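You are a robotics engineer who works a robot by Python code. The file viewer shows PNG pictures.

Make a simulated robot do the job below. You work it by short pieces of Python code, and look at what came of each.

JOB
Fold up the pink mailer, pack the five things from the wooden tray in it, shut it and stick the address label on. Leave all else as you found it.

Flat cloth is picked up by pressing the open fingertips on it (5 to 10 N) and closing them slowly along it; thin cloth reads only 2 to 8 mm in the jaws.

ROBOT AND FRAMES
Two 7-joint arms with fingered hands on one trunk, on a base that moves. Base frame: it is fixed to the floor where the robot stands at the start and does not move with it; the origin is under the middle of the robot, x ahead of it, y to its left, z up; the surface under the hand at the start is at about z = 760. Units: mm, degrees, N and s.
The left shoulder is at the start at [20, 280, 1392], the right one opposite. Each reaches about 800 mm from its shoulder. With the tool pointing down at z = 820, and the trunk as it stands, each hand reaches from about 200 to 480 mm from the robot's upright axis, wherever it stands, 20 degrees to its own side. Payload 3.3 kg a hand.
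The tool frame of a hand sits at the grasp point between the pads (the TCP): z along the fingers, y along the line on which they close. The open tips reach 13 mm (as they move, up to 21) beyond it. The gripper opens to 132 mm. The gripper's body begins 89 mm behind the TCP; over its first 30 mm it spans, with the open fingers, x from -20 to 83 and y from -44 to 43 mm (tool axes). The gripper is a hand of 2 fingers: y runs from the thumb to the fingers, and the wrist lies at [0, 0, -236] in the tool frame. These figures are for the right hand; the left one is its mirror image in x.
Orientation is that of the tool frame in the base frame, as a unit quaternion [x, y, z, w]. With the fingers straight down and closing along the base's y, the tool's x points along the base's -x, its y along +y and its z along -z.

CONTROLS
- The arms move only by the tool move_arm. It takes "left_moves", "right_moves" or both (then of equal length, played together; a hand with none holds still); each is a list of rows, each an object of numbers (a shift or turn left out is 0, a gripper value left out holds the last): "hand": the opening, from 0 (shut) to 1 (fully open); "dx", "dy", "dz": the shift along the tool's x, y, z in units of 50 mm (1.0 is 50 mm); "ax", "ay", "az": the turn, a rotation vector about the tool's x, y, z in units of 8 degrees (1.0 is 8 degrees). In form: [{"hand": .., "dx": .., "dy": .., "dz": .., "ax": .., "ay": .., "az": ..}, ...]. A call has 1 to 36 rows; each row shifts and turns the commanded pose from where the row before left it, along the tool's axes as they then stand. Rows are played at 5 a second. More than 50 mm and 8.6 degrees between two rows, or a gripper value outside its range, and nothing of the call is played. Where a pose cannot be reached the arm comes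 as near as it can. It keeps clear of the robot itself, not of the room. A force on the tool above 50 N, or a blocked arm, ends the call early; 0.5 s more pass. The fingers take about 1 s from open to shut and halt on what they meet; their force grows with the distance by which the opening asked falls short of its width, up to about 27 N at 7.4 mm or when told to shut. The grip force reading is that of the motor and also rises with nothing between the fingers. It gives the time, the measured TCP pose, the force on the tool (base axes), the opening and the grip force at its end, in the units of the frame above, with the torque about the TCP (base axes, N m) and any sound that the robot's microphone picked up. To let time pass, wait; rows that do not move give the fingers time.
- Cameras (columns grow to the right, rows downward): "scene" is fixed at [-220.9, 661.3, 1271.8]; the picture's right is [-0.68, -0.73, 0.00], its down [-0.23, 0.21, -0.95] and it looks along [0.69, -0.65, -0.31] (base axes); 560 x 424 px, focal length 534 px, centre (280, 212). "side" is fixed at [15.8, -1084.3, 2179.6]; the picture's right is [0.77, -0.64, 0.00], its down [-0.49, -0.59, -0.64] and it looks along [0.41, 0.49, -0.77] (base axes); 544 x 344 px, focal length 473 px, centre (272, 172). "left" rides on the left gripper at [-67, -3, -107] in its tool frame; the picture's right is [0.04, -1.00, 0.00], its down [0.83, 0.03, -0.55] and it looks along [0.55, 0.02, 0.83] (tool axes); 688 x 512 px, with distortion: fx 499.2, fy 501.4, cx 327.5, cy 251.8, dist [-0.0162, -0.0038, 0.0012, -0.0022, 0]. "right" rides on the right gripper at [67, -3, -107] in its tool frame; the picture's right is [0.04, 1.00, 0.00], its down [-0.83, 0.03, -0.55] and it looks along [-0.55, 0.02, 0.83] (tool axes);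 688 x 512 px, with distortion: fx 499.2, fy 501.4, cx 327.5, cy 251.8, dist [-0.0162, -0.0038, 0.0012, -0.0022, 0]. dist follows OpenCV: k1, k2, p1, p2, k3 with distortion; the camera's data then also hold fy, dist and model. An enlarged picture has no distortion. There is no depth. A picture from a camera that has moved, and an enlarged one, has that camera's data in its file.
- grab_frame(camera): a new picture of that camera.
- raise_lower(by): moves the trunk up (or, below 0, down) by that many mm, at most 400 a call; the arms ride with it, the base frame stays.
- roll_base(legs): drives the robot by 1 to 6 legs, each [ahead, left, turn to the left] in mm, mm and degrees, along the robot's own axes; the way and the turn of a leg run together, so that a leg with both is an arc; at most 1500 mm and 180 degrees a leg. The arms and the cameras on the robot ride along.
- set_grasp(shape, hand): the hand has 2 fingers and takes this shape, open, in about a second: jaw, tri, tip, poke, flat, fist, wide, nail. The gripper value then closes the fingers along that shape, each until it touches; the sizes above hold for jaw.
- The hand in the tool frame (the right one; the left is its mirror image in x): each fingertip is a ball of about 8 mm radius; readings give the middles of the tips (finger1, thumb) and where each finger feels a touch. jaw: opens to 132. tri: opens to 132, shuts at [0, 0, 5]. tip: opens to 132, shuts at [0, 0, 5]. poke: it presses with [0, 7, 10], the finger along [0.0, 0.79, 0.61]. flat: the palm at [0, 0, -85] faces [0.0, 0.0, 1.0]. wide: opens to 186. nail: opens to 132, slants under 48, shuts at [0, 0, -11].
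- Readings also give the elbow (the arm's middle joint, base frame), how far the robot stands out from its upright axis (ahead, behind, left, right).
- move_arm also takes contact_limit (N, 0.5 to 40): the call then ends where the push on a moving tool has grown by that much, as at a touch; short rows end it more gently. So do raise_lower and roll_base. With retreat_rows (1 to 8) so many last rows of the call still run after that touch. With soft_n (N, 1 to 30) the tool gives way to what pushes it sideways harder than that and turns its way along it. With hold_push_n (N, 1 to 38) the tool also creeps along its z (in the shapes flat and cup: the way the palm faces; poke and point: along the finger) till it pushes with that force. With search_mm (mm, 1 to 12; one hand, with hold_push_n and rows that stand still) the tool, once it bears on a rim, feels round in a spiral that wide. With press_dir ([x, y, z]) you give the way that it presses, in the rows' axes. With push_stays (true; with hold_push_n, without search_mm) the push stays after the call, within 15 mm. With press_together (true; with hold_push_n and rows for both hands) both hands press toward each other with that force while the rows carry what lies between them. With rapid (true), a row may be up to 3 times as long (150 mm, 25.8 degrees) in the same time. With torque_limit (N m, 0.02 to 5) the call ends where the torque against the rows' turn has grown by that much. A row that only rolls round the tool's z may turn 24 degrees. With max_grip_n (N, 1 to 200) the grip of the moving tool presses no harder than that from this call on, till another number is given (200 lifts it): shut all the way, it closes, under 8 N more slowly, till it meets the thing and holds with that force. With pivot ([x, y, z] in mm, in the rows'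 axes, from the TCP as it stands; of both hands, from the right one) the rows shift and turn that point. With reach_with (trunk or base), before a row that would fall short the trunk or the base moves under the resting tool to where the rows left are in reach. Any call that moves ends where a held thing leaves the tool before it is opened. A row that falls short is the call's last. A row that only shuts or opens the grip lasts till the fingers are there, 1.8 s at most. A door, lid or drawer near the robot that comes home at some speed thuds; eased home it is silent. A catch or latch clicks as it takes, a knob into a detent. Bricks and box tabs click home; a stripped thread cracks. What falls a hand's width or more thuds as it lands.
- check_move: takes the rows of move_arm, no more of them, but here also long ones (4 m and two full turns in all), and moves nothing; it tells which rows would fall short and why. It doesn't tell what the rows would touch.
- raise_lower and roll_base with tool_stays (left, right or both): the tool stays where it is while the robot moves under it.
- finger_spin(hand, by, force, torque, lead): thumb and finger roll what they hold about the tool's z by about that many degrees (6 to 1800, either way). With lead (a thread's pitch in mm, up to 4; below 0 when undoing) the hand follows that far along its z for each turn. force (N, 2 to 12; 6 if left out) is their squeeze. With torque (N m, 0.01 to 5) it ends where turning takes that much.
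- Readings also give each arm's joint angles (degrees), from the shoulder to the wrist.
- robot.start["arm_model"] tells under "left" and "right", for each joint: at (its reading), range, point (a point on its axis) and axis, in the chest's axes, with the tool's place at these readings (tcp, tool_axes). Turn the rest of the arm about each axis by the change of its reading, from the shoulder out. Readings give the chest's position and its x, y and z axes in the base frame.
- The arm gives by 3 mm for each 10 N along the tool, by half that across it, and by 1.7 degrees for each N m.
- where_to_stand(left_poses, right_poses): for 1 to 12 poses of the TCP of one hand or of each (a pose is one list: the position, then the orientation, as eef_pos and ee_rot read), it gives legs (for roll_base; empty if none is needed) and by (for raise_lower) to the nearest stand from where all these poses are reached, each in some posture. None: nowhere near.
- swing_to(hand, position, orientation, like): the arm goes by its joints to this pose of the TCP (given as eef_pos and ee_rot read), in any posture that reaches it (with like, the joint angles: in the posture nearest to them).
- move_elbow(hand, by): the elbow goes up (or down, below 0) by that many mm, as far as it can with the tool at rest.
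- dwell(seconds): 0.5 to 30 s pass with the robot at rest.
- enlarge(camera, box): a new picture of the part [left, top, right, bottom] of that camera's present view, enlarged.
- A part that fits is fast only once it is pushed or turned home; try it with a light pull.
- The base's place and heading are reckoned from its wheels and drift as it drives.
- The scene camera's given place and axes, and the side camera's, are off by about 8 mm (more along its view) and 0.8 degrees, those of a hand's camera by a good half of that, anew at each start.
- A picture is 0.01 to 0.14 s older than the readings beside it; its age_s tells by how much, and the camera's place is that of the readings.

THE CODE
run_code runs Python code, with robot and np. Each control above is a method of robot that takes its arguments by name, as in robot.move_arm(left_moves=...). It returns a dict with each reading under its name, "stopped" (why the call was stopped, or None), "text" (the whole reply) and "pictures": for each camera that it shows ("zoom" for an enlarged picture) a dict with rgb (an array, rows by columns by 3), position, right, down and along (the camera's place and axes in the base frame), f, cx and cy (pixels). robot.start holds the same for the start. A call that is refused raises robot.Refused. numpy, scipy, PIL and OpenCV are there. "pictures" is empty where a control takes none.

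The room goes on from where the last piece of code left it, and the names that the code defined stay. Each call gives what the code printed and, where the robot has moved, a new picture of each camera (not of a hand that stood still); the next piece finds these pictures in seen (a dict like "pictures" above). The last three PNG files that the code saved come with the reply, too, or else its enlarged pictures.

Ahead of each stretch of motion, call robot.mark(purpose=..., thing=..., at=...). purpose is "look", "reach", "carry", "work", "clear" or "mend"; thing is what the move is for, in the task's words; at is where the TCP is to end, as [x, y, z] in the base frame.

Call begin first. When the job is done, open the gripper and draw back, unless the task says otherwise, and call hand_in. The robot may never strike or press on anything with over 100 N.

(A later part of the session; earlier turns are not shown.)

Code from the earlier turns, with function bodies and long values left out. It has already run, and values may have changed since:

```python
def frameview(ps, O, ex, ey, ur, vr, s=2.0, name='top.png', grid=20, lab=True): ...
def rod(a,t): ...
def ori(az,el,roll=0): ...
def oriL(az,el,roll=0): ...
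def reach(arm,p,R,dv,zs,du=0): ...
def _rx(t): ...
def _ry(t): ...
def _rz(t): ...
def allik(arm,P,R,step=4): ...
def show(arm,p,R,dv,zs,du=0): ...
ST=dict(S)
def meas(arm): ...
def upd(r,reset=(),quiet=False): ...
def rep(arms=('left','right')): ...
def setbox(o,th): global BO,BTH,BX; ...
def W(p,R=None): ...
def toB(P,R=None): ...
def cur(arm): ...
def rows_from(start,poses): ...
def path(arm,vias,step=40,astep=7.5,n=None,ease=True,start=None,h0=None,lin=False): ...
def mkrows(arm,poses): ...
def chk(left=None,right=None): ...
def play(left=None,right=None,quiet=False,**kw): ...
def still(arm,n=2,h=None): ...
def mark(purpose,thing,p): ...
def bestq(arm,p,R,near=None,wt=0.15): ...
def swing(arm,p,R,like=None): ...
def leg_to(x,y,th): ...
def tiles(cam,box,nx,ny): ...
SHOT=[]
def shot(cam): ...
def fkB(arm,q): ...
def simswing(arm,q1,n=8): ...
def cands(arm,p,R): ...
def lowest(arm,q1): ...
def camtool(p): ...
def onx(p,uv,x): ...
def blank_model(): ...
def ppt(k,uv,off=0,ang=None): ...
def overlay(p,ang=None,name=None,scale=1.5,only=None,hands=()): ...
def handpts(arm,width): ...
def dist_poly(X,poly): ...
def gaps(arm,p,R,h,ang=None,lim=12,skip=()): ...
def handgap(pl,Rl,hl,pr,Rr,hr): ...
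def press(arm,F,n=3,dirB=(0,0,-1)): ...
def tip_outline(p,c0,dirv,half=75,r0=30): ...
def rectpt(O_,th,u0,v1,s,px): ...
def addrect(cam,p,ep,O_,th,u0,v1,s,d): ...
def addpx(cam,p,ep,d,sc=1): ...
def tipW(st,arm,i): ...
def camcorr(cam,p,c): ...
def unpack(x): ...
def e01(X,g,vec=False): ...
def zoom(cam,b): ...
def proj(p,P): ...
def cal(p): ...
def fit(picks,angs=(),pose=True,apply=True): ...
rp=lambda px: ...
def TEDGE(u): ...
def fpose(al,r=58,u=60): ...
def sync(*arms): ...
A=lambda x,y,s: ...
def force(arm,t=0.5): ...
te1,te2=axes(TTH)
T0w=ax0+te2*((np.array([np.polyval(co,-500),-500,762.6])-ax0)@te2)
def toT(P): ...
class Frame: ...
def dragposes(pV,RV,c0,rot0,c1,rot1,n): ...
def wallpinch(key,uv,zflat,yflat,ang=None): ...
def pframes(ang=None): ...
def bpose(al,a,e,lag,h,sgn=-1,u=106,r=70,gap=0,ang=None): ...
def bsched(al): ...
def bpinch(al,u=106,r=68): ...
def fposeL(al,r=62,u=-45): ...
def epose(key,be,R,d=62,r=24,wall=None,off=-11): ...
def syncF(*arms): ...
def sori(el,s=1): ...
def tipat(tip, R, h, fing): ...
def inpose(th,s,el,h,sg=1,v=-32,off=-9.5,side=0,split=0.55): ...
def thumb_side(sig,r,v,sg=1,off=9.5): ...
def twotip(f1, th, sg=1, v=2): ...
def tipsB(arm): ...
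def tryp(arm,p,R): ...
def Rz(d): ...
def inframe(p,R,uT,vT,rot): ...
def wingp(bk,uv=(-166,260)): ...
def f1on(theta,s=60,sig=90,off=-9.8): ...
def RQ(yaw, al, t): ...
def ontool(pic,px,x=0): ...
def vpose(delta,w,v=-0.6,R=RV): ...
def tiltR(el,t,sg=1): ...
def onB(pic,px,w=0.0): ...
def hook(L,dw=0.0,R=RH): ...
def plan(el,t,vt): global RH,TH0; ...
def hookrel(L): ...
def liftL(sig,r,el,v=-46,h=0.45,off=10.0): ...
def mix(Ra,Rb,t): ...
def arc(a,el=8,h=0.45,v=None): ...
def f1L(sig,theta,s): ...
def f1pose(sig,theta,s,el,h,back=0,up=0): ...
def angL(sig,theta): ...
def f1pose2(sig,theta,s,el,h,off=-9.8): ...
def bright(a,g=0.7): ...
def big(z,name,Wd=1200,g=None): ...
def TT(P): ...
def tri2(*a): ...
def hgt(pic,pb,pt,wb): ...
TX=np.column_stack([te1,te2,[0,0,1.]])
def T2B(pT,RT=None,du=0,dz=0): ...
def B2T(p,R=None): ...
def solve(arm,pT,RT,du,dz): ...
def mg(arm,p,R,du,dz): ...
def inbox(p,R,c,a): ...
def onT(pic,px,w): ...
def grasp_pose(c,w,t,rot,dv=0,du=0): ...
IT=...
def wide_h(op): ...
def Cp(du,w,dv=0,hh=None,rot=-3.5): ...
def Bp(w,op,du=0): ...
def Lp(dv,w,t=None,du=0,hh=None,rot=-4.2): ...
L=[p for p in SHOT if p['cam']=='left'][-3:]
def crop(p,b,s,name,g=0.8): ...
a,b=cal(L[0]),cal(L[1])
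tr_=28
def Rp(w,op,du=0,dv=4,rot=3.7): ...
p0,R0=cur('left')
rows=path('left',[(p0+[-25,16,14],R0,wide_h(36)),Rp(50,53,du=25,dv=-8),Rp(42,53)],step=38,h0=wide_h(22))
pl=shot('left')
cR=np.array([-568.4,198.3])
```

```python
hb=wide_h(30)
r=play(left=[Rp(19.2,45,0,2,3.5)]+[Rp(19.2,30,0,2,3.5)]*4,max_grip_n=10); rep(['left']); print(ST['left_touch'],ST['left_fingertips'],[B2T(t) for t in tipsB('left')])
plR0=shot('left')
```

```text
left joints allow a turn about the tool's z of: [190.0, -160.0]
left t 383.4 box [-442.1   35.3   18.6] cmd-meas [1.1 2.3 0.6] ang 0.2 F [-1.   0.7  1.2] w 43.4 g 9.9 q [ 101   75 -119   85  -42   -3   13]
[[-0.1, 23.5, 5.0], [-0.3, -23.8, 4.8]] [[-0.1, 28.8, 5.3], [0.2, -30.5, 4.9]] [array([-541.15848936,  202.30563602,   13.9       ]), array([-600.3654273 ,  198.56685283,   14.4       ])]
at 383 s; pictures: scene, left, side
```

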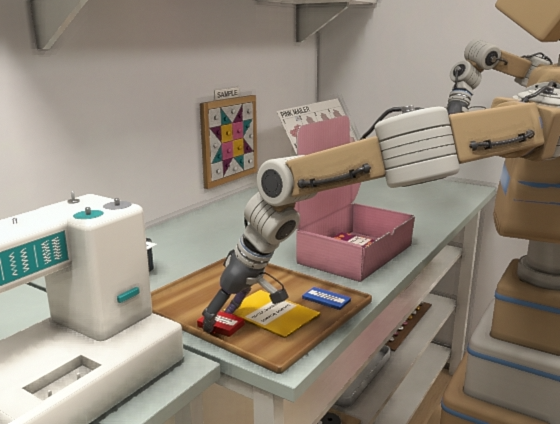

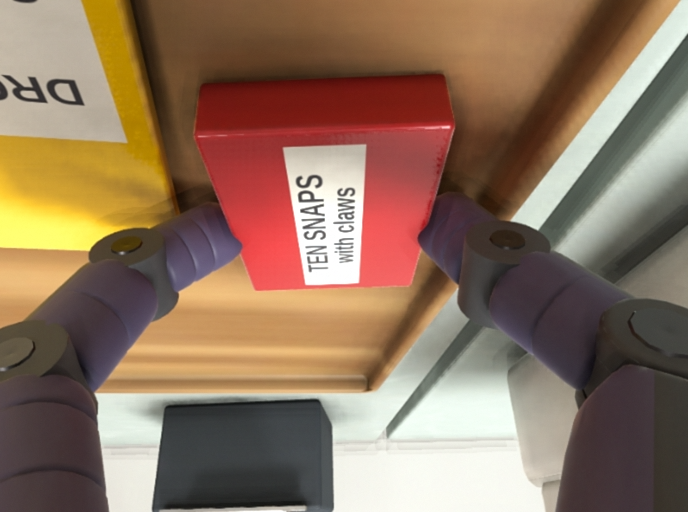

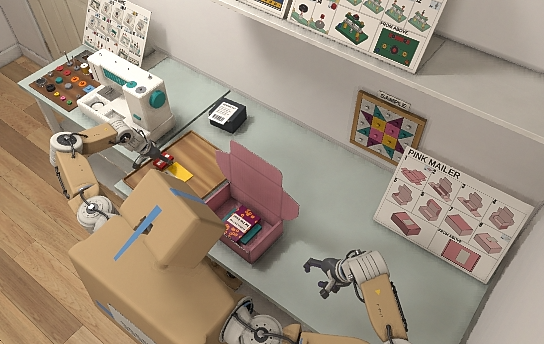

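```python
cPb=np.array([-476.0,219.4])
def Lp(dv,w,t=None,du=0,hh=None,rot=-4.6): return grasp_pose(cPb,w,tr_ if t is None else t,rot,dv=dv,du=du)+(hb if hh is None else hh,)
p0,R0=cur('left')
rows=[(p0+[0,0,5],R0,hb)]+path('left',[(p0+[2,8,14],R0,hb),Lp(22,34,du=-55,rot=0),Lp(41,28,du=-10),Lp(43,21.5)],step=24,start=(p0+[0,0,5],R0),h0=hb)
mark('carry','snaps (as a lever for the sewing pattern)',rows[-1][0])
r=play(left=rows+[rows[-1]]); rep(['left']); print(ST['left_touch'],ST['left_fingertips'],[B2T(t) for t in tipsB('left')])
pl=shot('left'); frameview([cal(pl)],T0w+[0,0,7.6],te1,te2,(-560,-400),(190,330),5,'a.png',10)
z=zoom('scene',[200,250,300,330]); big(z,'c.png',900,g=0.8)
```

```text
left joints allow a turn about the tool's z of: [200.0, -160.0]
left t 385.4 box [-347.   103.1   20.4] cmd-meas [-0.6  0.3  1.1] ang 0.2 F [ 0.1 -0.9 -0.2] w 43.4 g 9.6 q [  99   60 -118   83  -42   -3   19]
[[-0.5, 23.9, 5.2], [-0.1, -23.9, 4.7]] [[-0.1, 28.8, 5.3], [0.2, -30.5, 4.9]] [array([-442.98570248,  262.07104339,   15.8       ]), array([-502.13857247,  266.83738081,   16.1       ])]
at 385 s; pictures: scene, left, side, a.png, c.png
```

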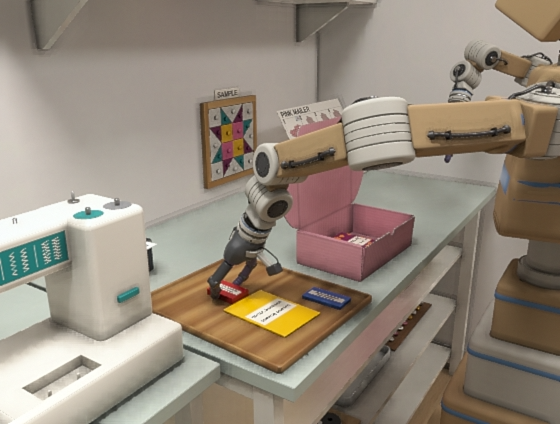

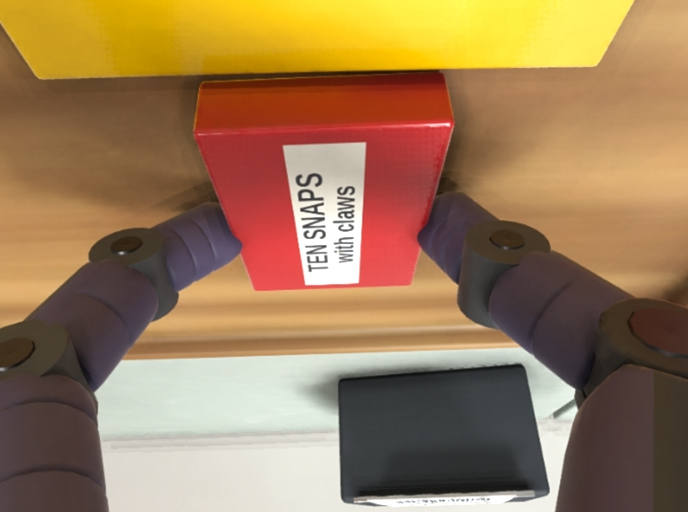

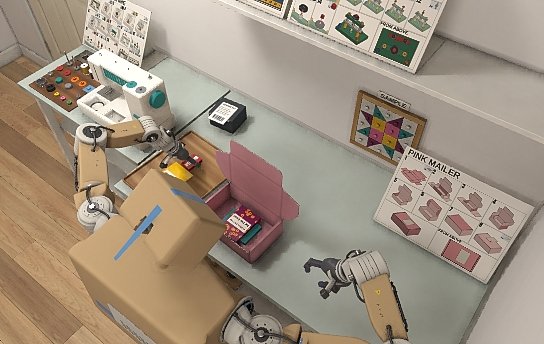

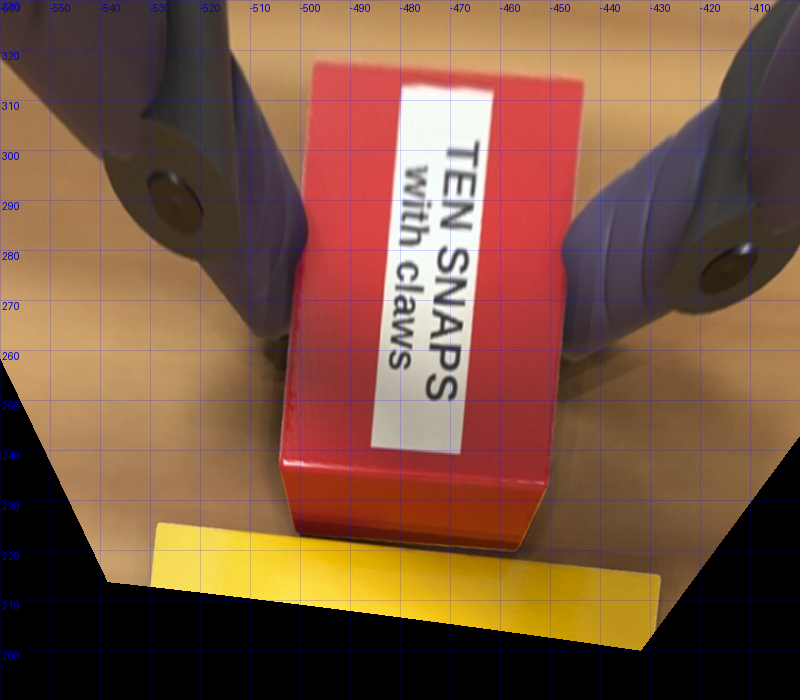

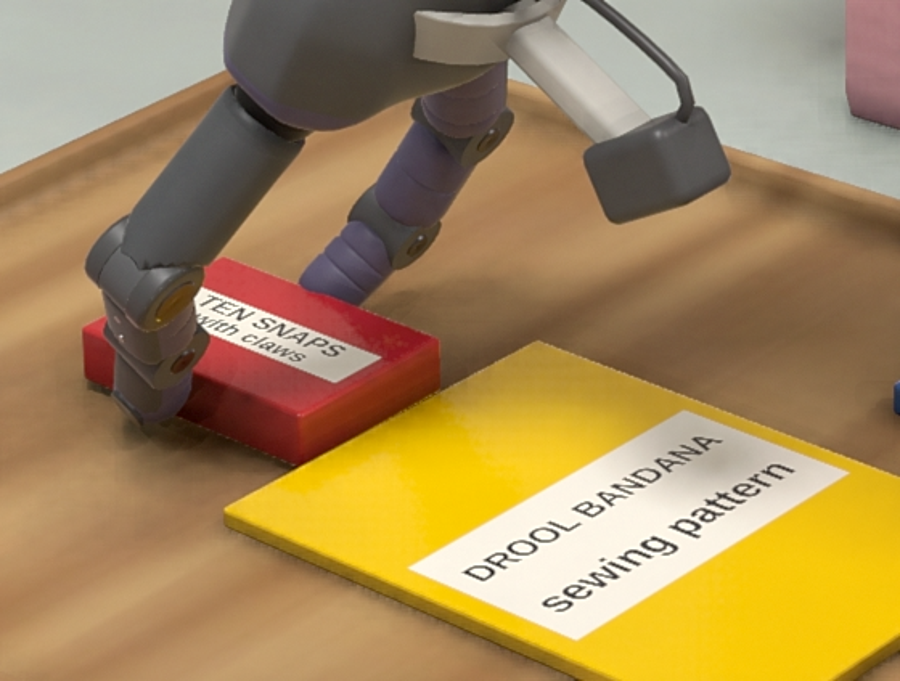

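```python
mark('work','sewing pattern',Lp(-10,18.9)[0])
rows=[Lp(41,19.4)]+[Lp(dv,19.0,rot=-4.6+0.6*min(1,(41-dv)/40)) for dv in (35,26,16,7,1)]
r=play(left=rows+[rows[-1]]); rep(['left']); print(ST['left_touch'],B2T(cur('left')[0]))
zs0=zoom('scene',[200,270,380,380]); big(zs0,'c.png',1100,g=0.9)
frameview([cal(zs0)],T0w+[0,0,7],te1,te2,(-640,-300),(0,260),3,'b.png',20)
```

```text
left joints allow a turn about the tool's z of: [200.0, -160.0]
left t 386.9 box [-349.6   61.1   20.4] cmd-meas [ 0.3  0.4 -1.4] ang 0.2 F [0.  0.1 1. ] w 43.4 g 10.2 q [ 100   68 -117   94  -42   -9   19]
[[0.4, 23.9, 4.9], [0.7, -24.8, 5.3]] [-475.93024353  220.39756405   19.        ]
at 387 s; pictures: scene, left, side, c.png, b.png
```

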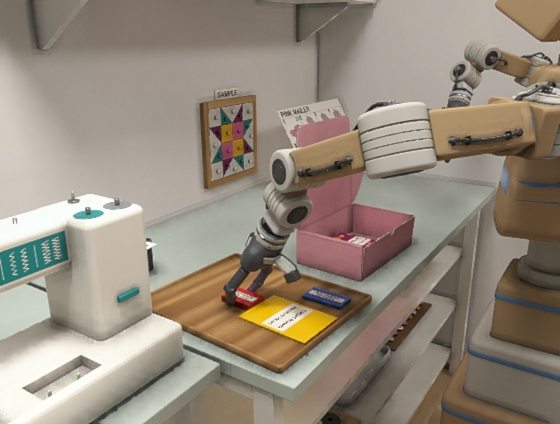

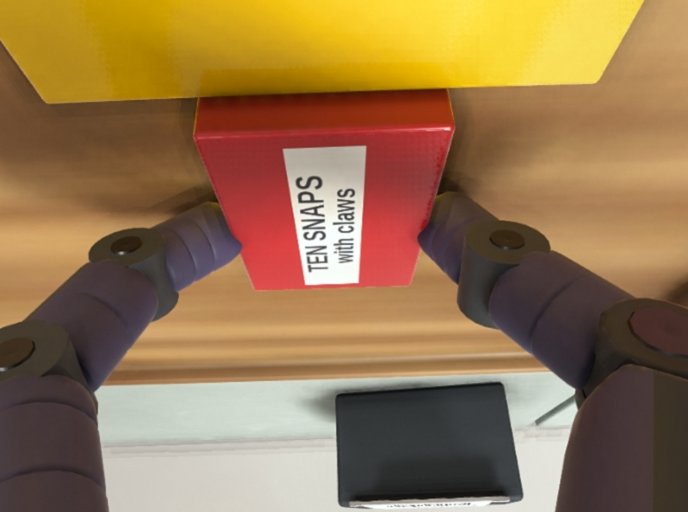

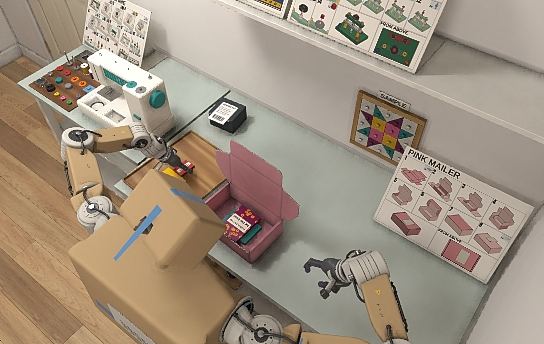

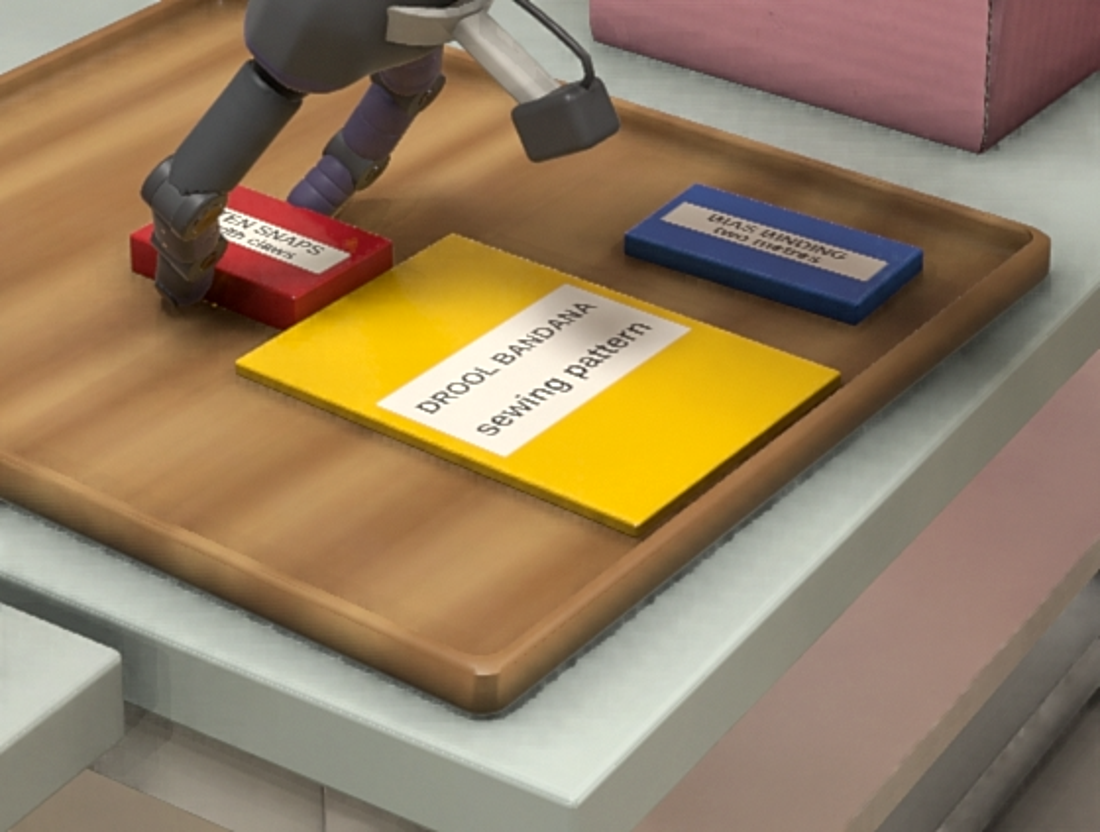

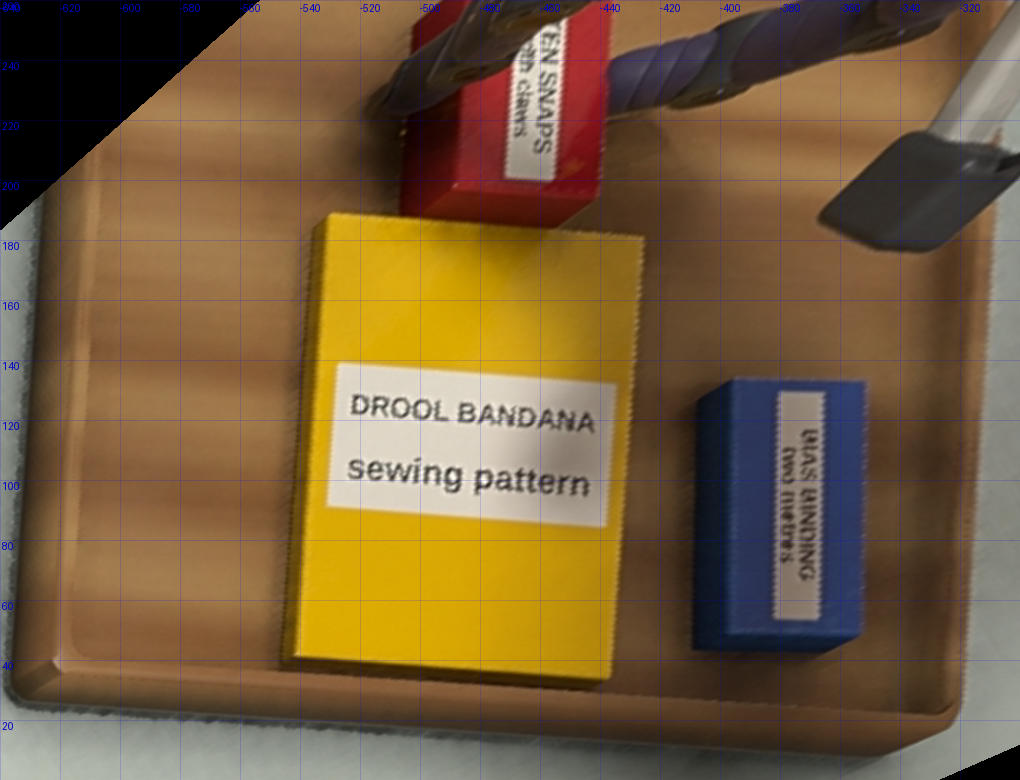

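```python
rows=[Lp(dv,19.6,rot=-3.9) for dv in (-3,-7,-10,-12.5)]
r=play(left=rows,contact_limit=1.8); rep(['left']); print(ST['left_touch'],B2T(cur('left')[0]))
zs1=zoom('scene',[200,270,380,380])
frameview([cal(zs1)],T0w+[0,0,7],te1,te2,(-640,-300),(0,260),3,'b.png',20)
```

```text
STOPPED: stopped in row 3 (left hand): the force on the tool changed by as much as was asked; the commanded pose now lies on the row's line, as far along as the tool got
left joints allow a turn about the tool's z of: [200.0, -160.0]|stopped in row 3 (left hand): the force on the tool changed by as much as was asked; the commanded pose now lies on the row's line, as far along as the tool got
left t 388.1 box [-349.5   55.8   19.1] cmd-meas [0. 0. 0.] ang 0.0 F [-0.   0.5 -0.9] w 43.4 g 9.2 q [ 100   70 -117   96  -43   -9   19]
[[-0.7, 23.6, 5.4], [-0.1, -24.6, 4.8]] [-476.3841005   214.75533499   19.1       ]
at 388 s; pictures: scene, left, side, b.png
```

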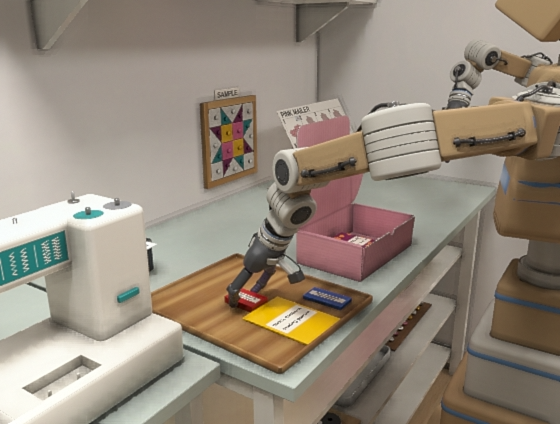

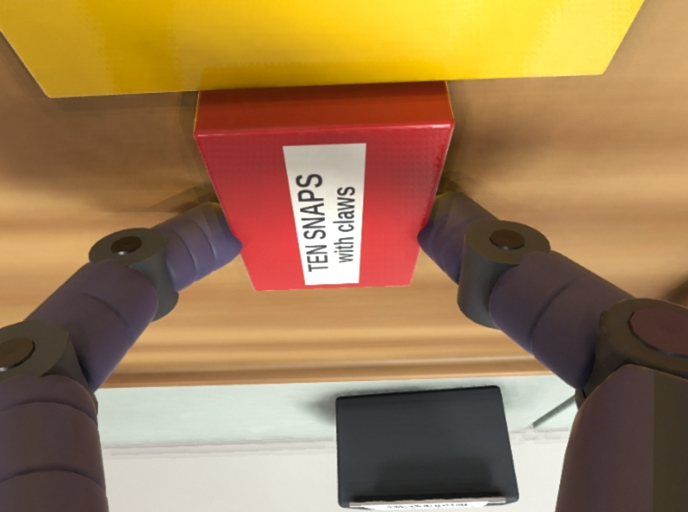

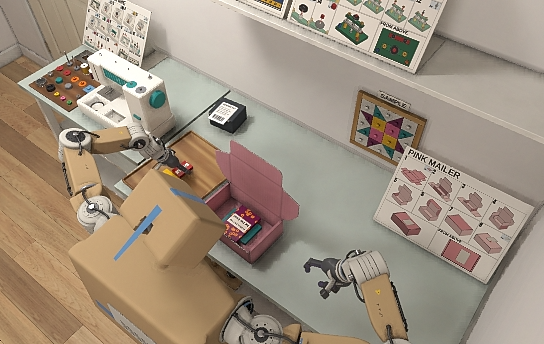

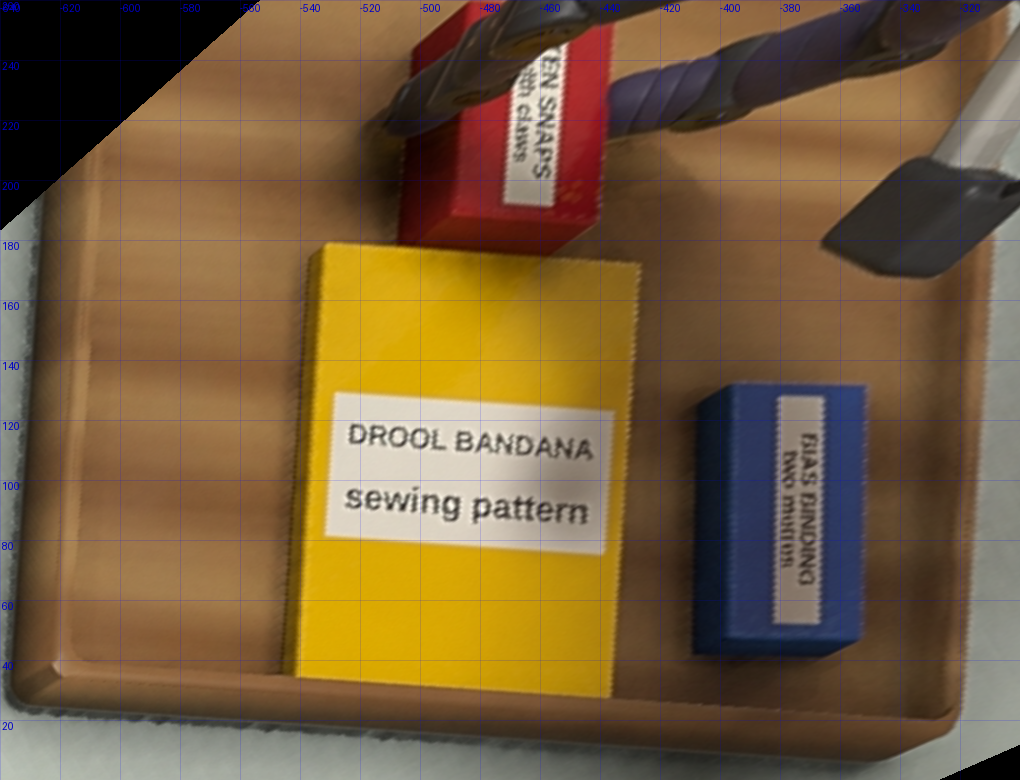

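```python
def lever(phi,bias,extra=0):
    a=np.radians(phi); clear=1.8*min(1,phi/6)
    hT=33.5*np.sin(a)+14.8*np.cos(a)+clear+extra
    Ch=hT+35*np.sin(a)-13*np.cos(a); Cx=-35*np.cos(a)-13*np.sin(a)
    H=Ch-1.8; sh=147-np.sqrt(147**2-H**2)
    dv=-8.5+(-35-Cx)-sh-bias
    return Lp(dv,4.2+hT,t=28-phi,rot=-3.9,du=0),(round(dv,1),round(4.2+hT,1),round(H,1))
seq=[(0,-1.5,0),(0,1.0,0),(2,2.3,0),(5,3.5,0),(8.5,4.7,0),(12,5.8,0),(16,7,0),(20,8.2,0),(24,9.6,0),(28,11.5,1),(30,14,5),(31,17,9),(31,20,10)]
rows=[]
for s in seq:
    x,info=lever(*s); rows.append(x); print(s,info)
chk(left=rows)
mark('work','sewing pattern',rows[-1][0])
r=play(left=rows+[rows[-1]]); rep(['left']); print(ST['left_touch'],B2T(cur('left')[0]))
zs2=zoom('scene',[200,260,380,380]); big(zs2,'c.png',1100,g=0.9)
```

```text
(0, -1.5, 0) (np.float64(-7.0), np.float64(19.0), np.float64(0.0))
(0, 1.0, 0) (np.float64(-9.5), np.float64(19.0), np.float64(0.0))
(2, 2.3, 0) (np.float64(-10.4), np.float64(20.8), np.float64(3.0))
(5, 3.5, 0) (np.float64(-11.2), np.float64(23.4), np.float64(7.5))
(8.5, 4.7, 0) (np.float64(-12.1), np.float64(25.6), np.float64(11.9))
(12, 5.8, 0) (np.float64(-13.2), np.float64(27.4), np.float64(16.0))
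(16, 7, 0) (np.float64(-14.7), np.float64(29.5), np.float64(20.6))
(20, 8.2, 0) (np.float64(-16.5), np.float64(31.4), np.float64(25.1))
(24, 9.6, 0) (np.float64(-18.8), np.float64(33.1), np.float64(29.5))
(28, 11.5, 1) (np.float64(-22.2), np.float64(35.8), np.float64(34.7))
(30, 14, 5) (np.float64(-26.5), np.float64(40.6), np.float64(40.8))
(31, 17, 9) (np.float64(-31.1), np.float64(44.9), np.float64(45.8))
(31, 20, 10) (np.float64(-34.5), np.float64(45.9), np.float64(46.8))
left_moves 13 every row is in reach
left fingertips at the last pose, as now bent (base frame): [[473.0, 33.0, 803.0], [463.0, 91.0, 803.0]]
left joints allow a turn about the tool's z of: [190.0, -160.0]
left t 391.6 box [-350.5   24.7   44.7] cmd-meas [0.3 1.3 1.2] ang 0.4 F [ 0.1 -0.6  0.1] w 43.3 g 10.1 q [ 105   42 -122   60  -77   20   12]
[[-0.2, 24.1, 5.2], [0.4, -24.0, 4.9]] [-478.34381835  185.01963202   45.93985156]
at 392 s; pictures: scene, left, side, c.png
```

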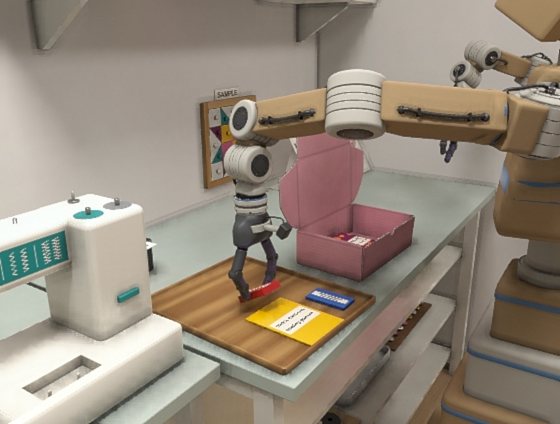

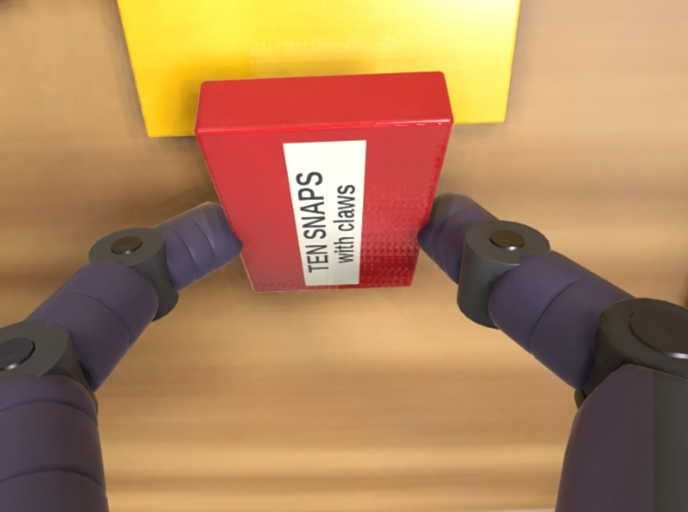

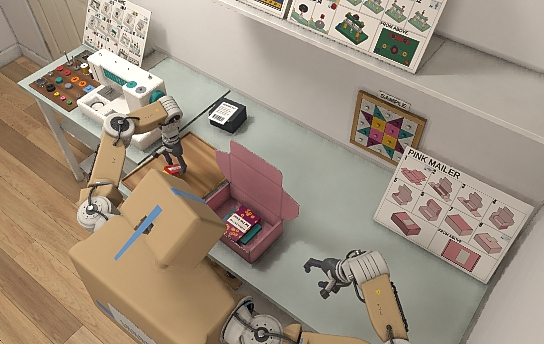

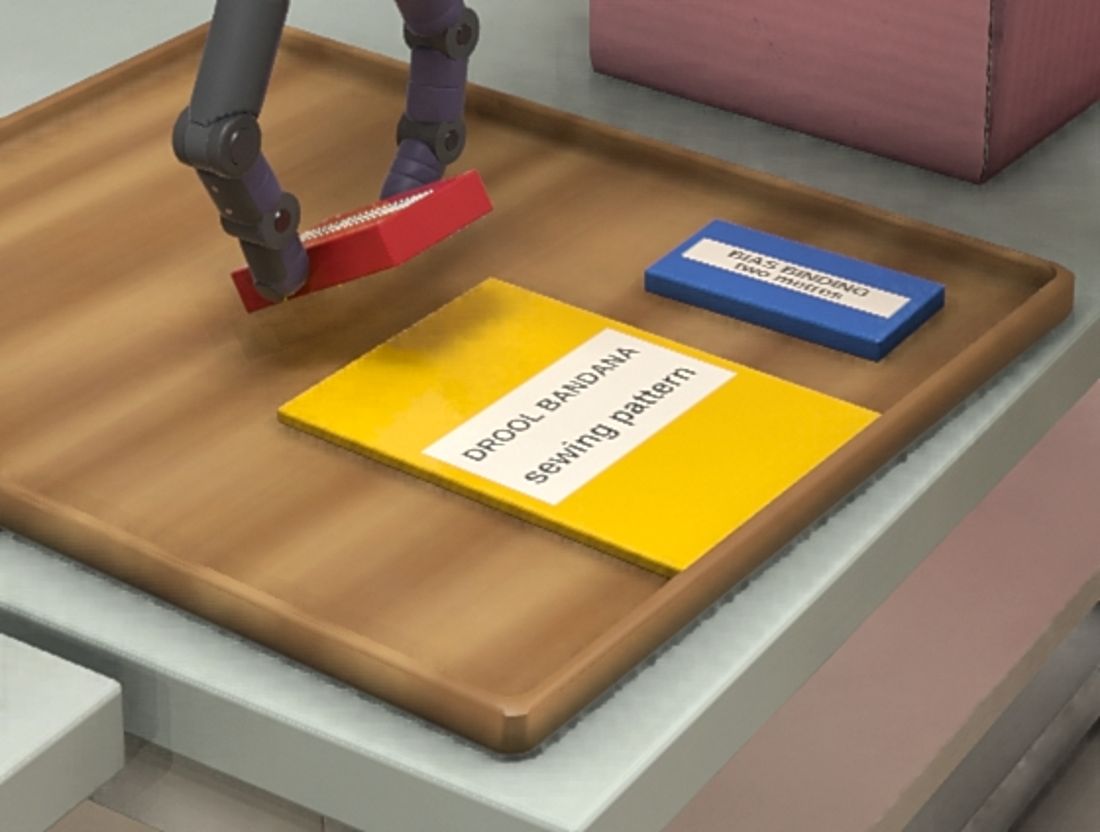

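```python
zs=zoom('scene',[200,250,385,385])
frameview([cal(zs)],T0w+[0,0,7.3],te1,te2,(-640,-300),(-20,240),3.5,'a.png',20)
frameview([cal(zs)],T0w+[0,0,12.3],te1,te2,(-640,-300),(-20,240),3.5,'b.png',20)
pl=shot('left'); frameview([cal(pl)],T0w+[0,0,7.3],te1,te2,(-600,-360),(100,260),4.5,'c.png',10)
print(IT)
```

```text
{'pattern': (-489.7, 152.5, -2.8, 104, 146, 9), 'towel': (-455.5, 315.5, -3.0, 130, 90, 17.5), 'cotton': (-580.5, 313, -2.0, 90, 129, 17.5), 'red': (-585.5, 195.5, 3.5, 48, 69, 17.5), 'blue': (-392.5, 96, 0.8, 43, 85, 13.3)}
at 392 s; pictures: a.png, b.png, c.png
```

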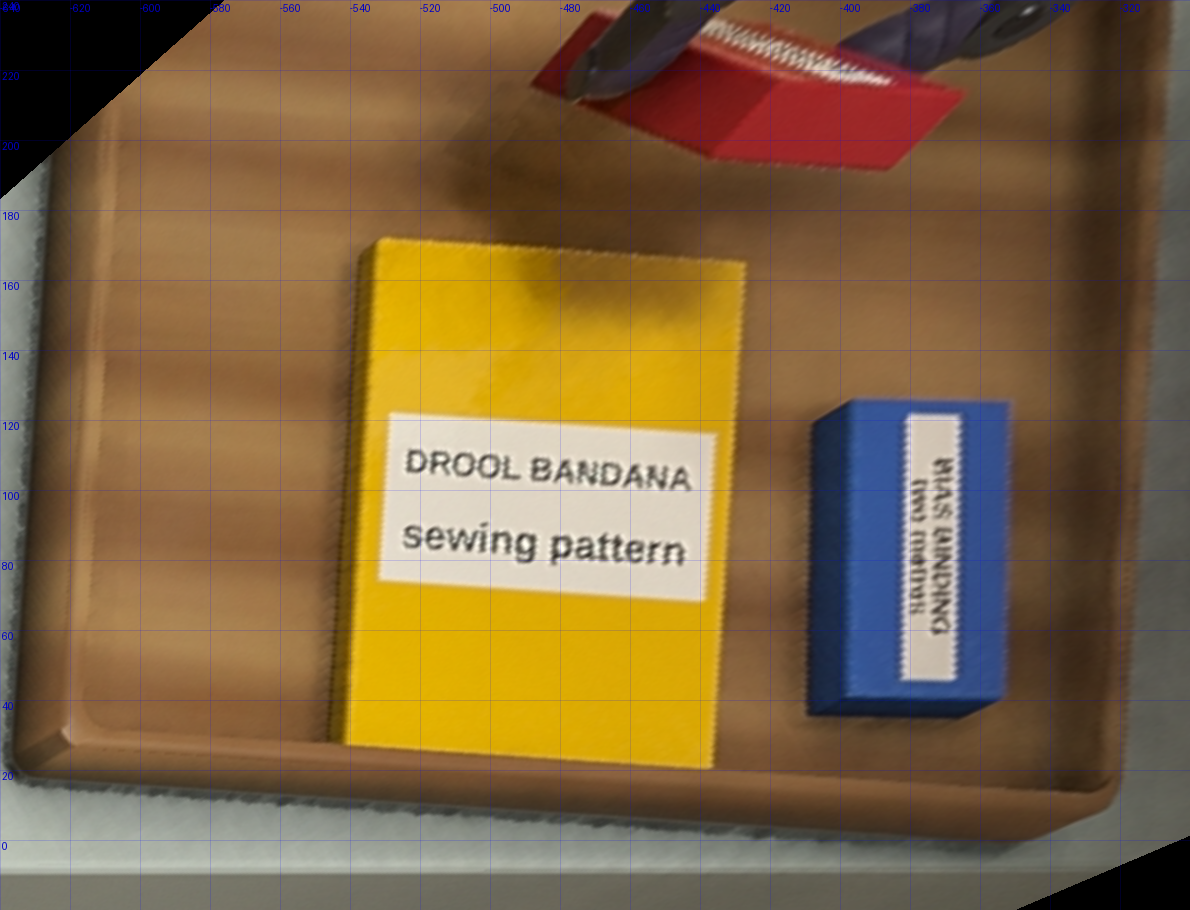

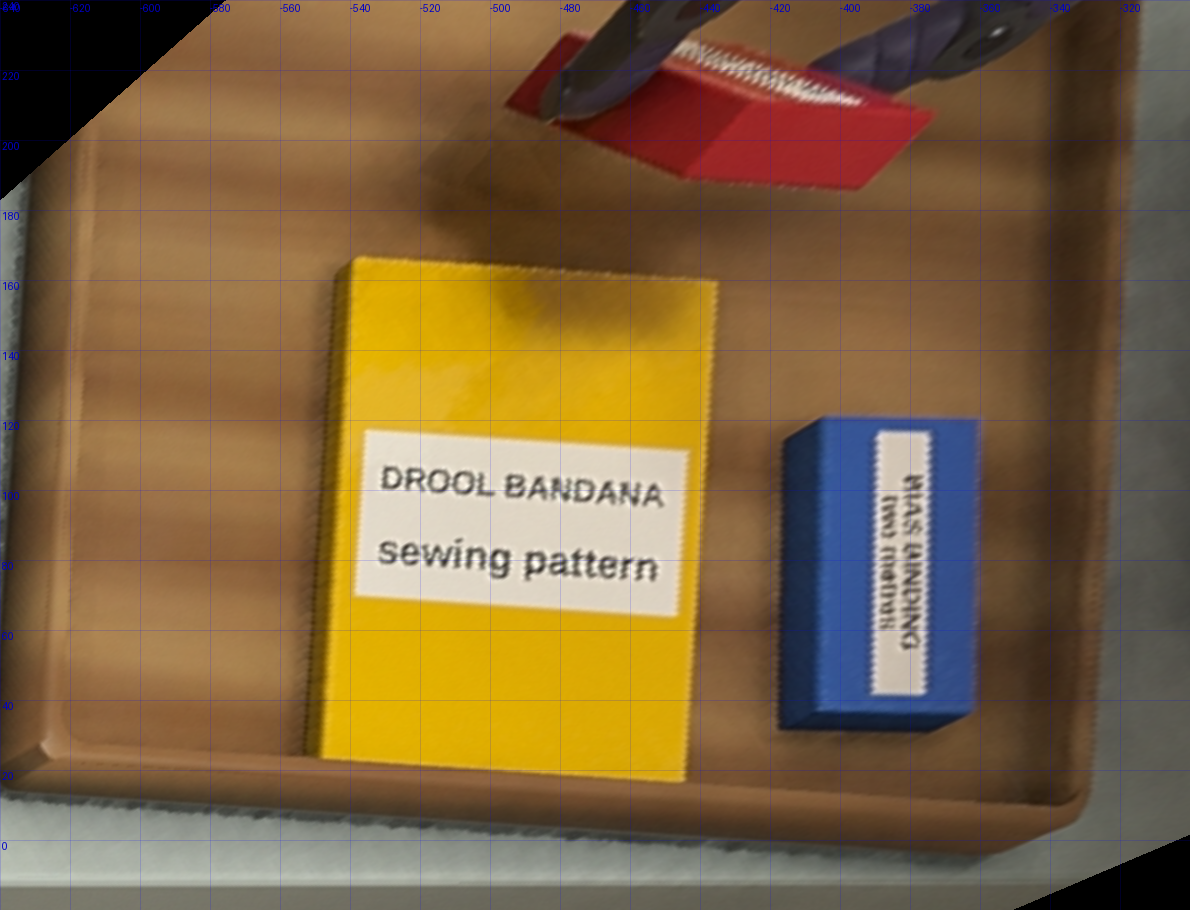

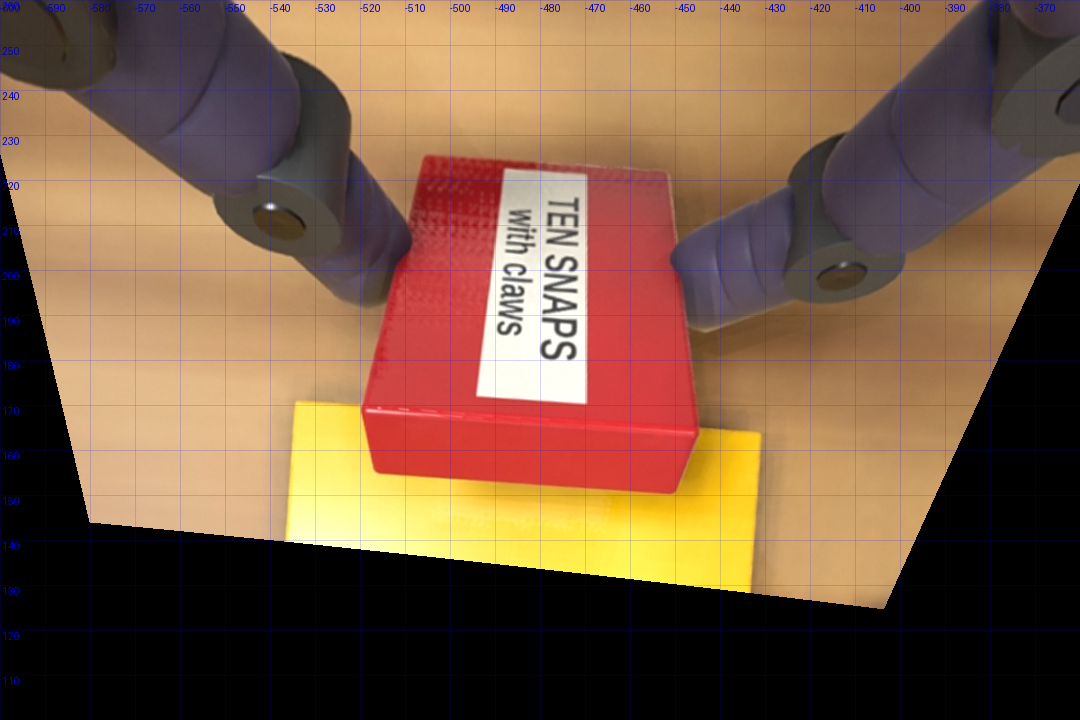

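```python
rows=path('left',[Lp(-14,36,t=12,rot=-3.9),Lp(-9,24,t=25,rot=-3.9),Lp(-10,19.2,t=28,rot=-3.9)],step=15,astep=6)
mark('mend','sewing pattern',rows[-1][0])
r=play(left=rows+[Lp(-13,18.8,rot=-3.9)]*2); rep(['left'])
pl=shot('left'); big(pl,'a.png',900)
```

```text
left joints allow a turn about the tool's z of: [190.0, -150.0]
left t 393.7 box [-349.    46.1   18.2] cmd-meas [-0.7  1.3  0.6] ang 0.4 F [-0.6  1.3  1.7] w 43.3 g 10.3 q [  98   71 -113   98  -45  -11   19]
at 394 s; pictures: scene, left, side, a.png
```

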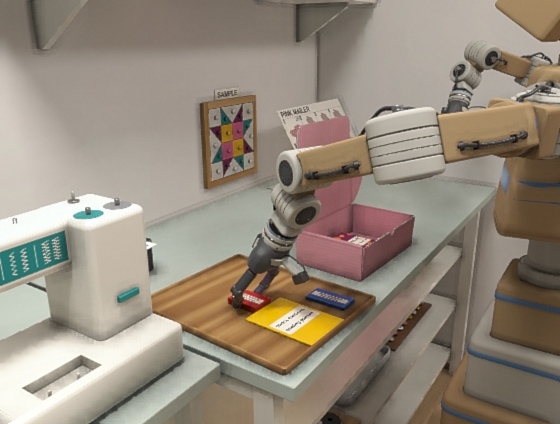

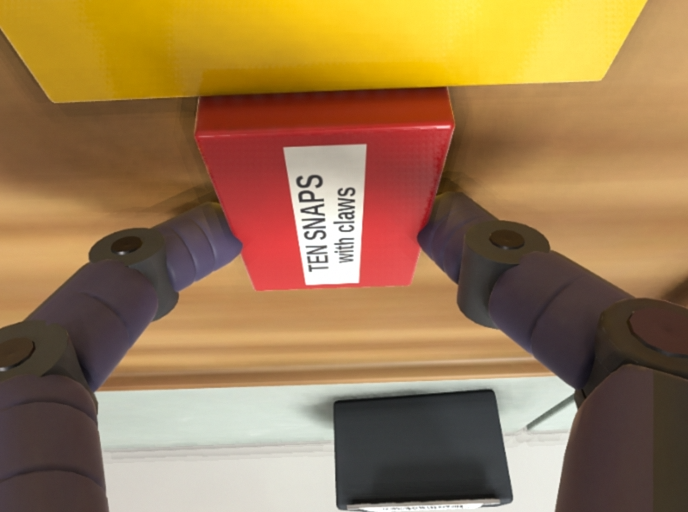

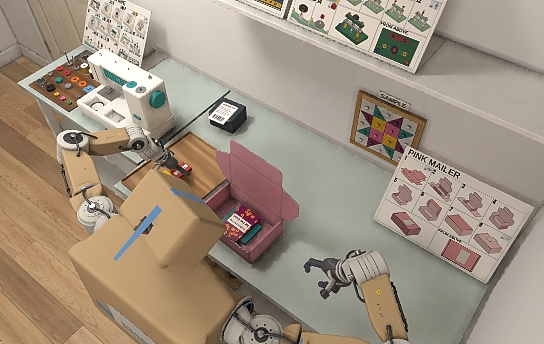

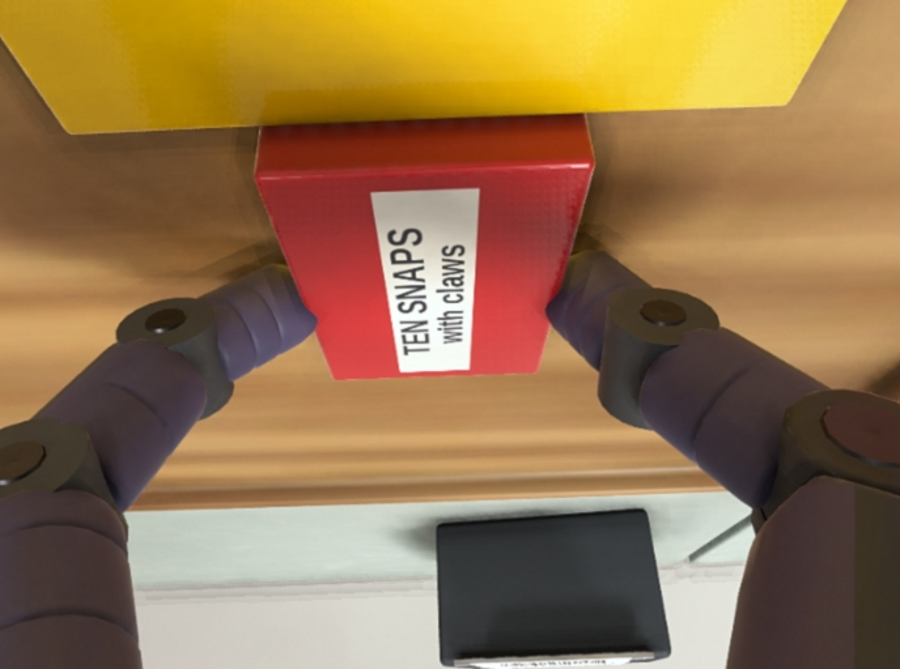

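```python
p,R=cur('left'); fwd=T2B([0,0,0])*0+ (BX.T@TX@(Rz(-3.9)@np.array([0,-1.,0])))
pd_=[float(x) for x in R.T@fwd]
rows=[Lp(dv,w,rot=-3.9) for dv,w in ((-15,18.8),(-15.5,18.8),(-16.5,21.3),(-17.5,24.5),(-18.2,27.5))]
mark('work','sewing pattern',rows[-1][0])
r=play(left=rows,hold_push_n=2.0,press_dir=pd_,push_stays=True); rep(['left']); print(r['text'][:900])
big(r['pictures']['left'],'a.png',900)
z=r['pictures']['scene']; crop(z,[210,270,350,365],7,'b.png',1.0)
```

```text
left joints allow a turn about the tool's z of: [190.0, -150.0]
left t 395.1 box [-349.    42.3   27.1] cmd-meas [0. 0. 0.] ang 0.0 F [-0.2  1.  -0.7] w 43.3 g 9.7 q [  99   72 -113   99  -47  -11   19]
time: 395.1
left_eef_pos: [486.2, 64.2, 789.7]
left_ee_rot: [0.967, 0.084, 0.239, -0.021]
left_contact_force: [0.9, 0.4, -0.7]
left_still pressing with: 2
left_moment: [0.02, 0.02, -0.01]
left_width: 43.3
left_grasp_force: 9.7
left_shape: wide
left_fingertips: [[-0.1, 28.8, 5.3], [0.2, -30.5, 4.9]]
left_touch: [[0.0, 23.8, 4.6], [-0.1, -24.4, 5.0]]
left_joint angles: [98.8, 72.3, -112.7, 99.2, -46.6, -11.1, 19.2]
left_elbow: [153.8, 65.7, 1125.4]
right_eef_pos: [516.7, -661.1, 946.4]
right_ee_rot: [-0.116, 0.952, 0.282, -0.036]
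right_contact_force: [-0.4, 0.8, -0.4]
right_moment: [-0.01, 0.01, 0.03]
right_width: 39.3
right_grasp_force: 0.1
right_shape: jaw
right_fingertips: [[-0.6, 28.1, 5.0], [0.3, -29.0, 5.7]]
right_joint angles: [102.7, 69.4, -78.7, 125.9, -73.4, 30.8, 67.9]
right_elbow: [435.1, -991.6, 1147.1]
left joints allow a turn about the tool's z of: [190.0, -150.0]
trunk trav
Traceback (most recent call last):
  File "code263", line 6, in <module>
    big(r['pictures']['left'],'a.png',900)
        ~~~~~~~~~~~~~^^^^^^^^
KeyError: 'left'
at 395 s; pictures: scene, left, side
```

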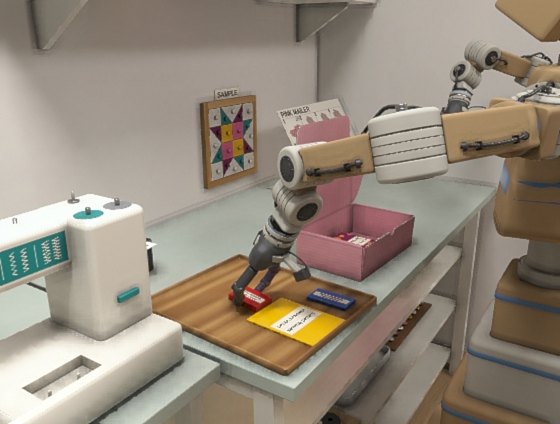

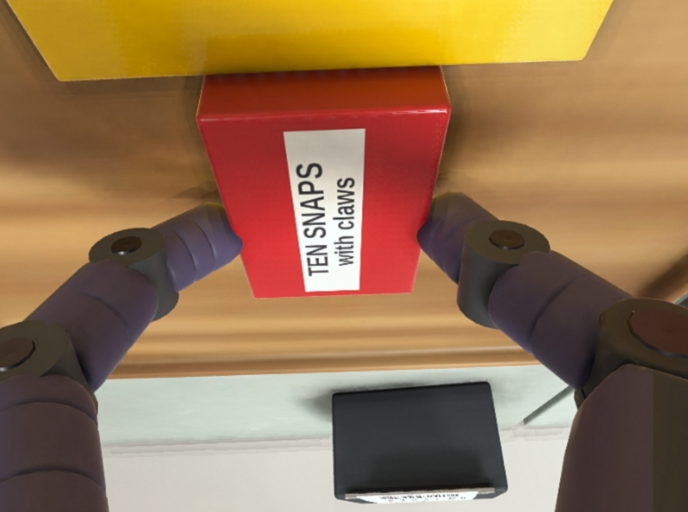

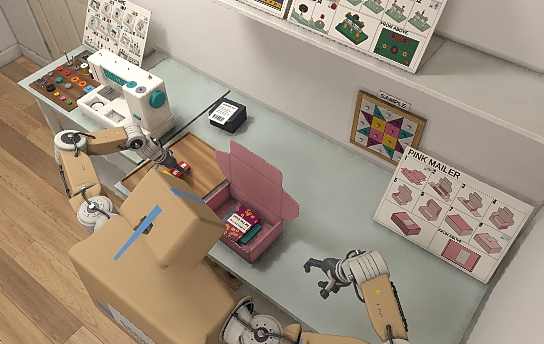

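```python
p_before=[p for p in SHOT if p['cam']=='left'][-1]
pl=shot('left')
def edge_h(p,a,b,Wd=None):
    out=[]
    for w in (5,7,9,11,13,15):
        A_,B_=onT(p,a,w),onT(p,b,w); out.append((w,round(float(np.linalg.norm(A_-B_)),1),np.round((A_+B_)[:2]/2,1)))
    return out
crop(p_before,[30,50,650,150],2,'a.png',1.0); crop(pl,[30,50,650,150],2,'b.png',1.0)
print(edge_h(p_before,(53.5,103),(603.5,80.5))); print(edge_h(pl,(58,80.5),(584,60.5)))
z=zoom('scene',[215,275,305,335]); big(z,'c.png',1000,g=0.9)
print(toB(pl['tcp'][0]))
```

```text
[(5, 106.7, array([-483. ,  169.6])), (7, 103.8, array([-483.2,  167.7])), (9, 100.9, array([-483.4,  165.8])), (11, 97.9, array([-483.6,  163.8])), (13, 95.0, array([-483.7,  161.9])), (15, 92.1, array([-483.8,  160. ]))]
[(5, 106.8, array([-482.8,  166.2])), (7, 104.2, array([-483. ,  164.4])), (9, 101.5, array([-483.2,  162.8])), (11, 98.9, array([-483.4,  161. ])), (13, 96.1, array([-483.6,  159.1])), (15, 93.4, array([-483.7,  157.4]))]
[-349.00265072   42.28510171   27.1       ]
at 395 s; pictures: a.png, b.png, c.png
```

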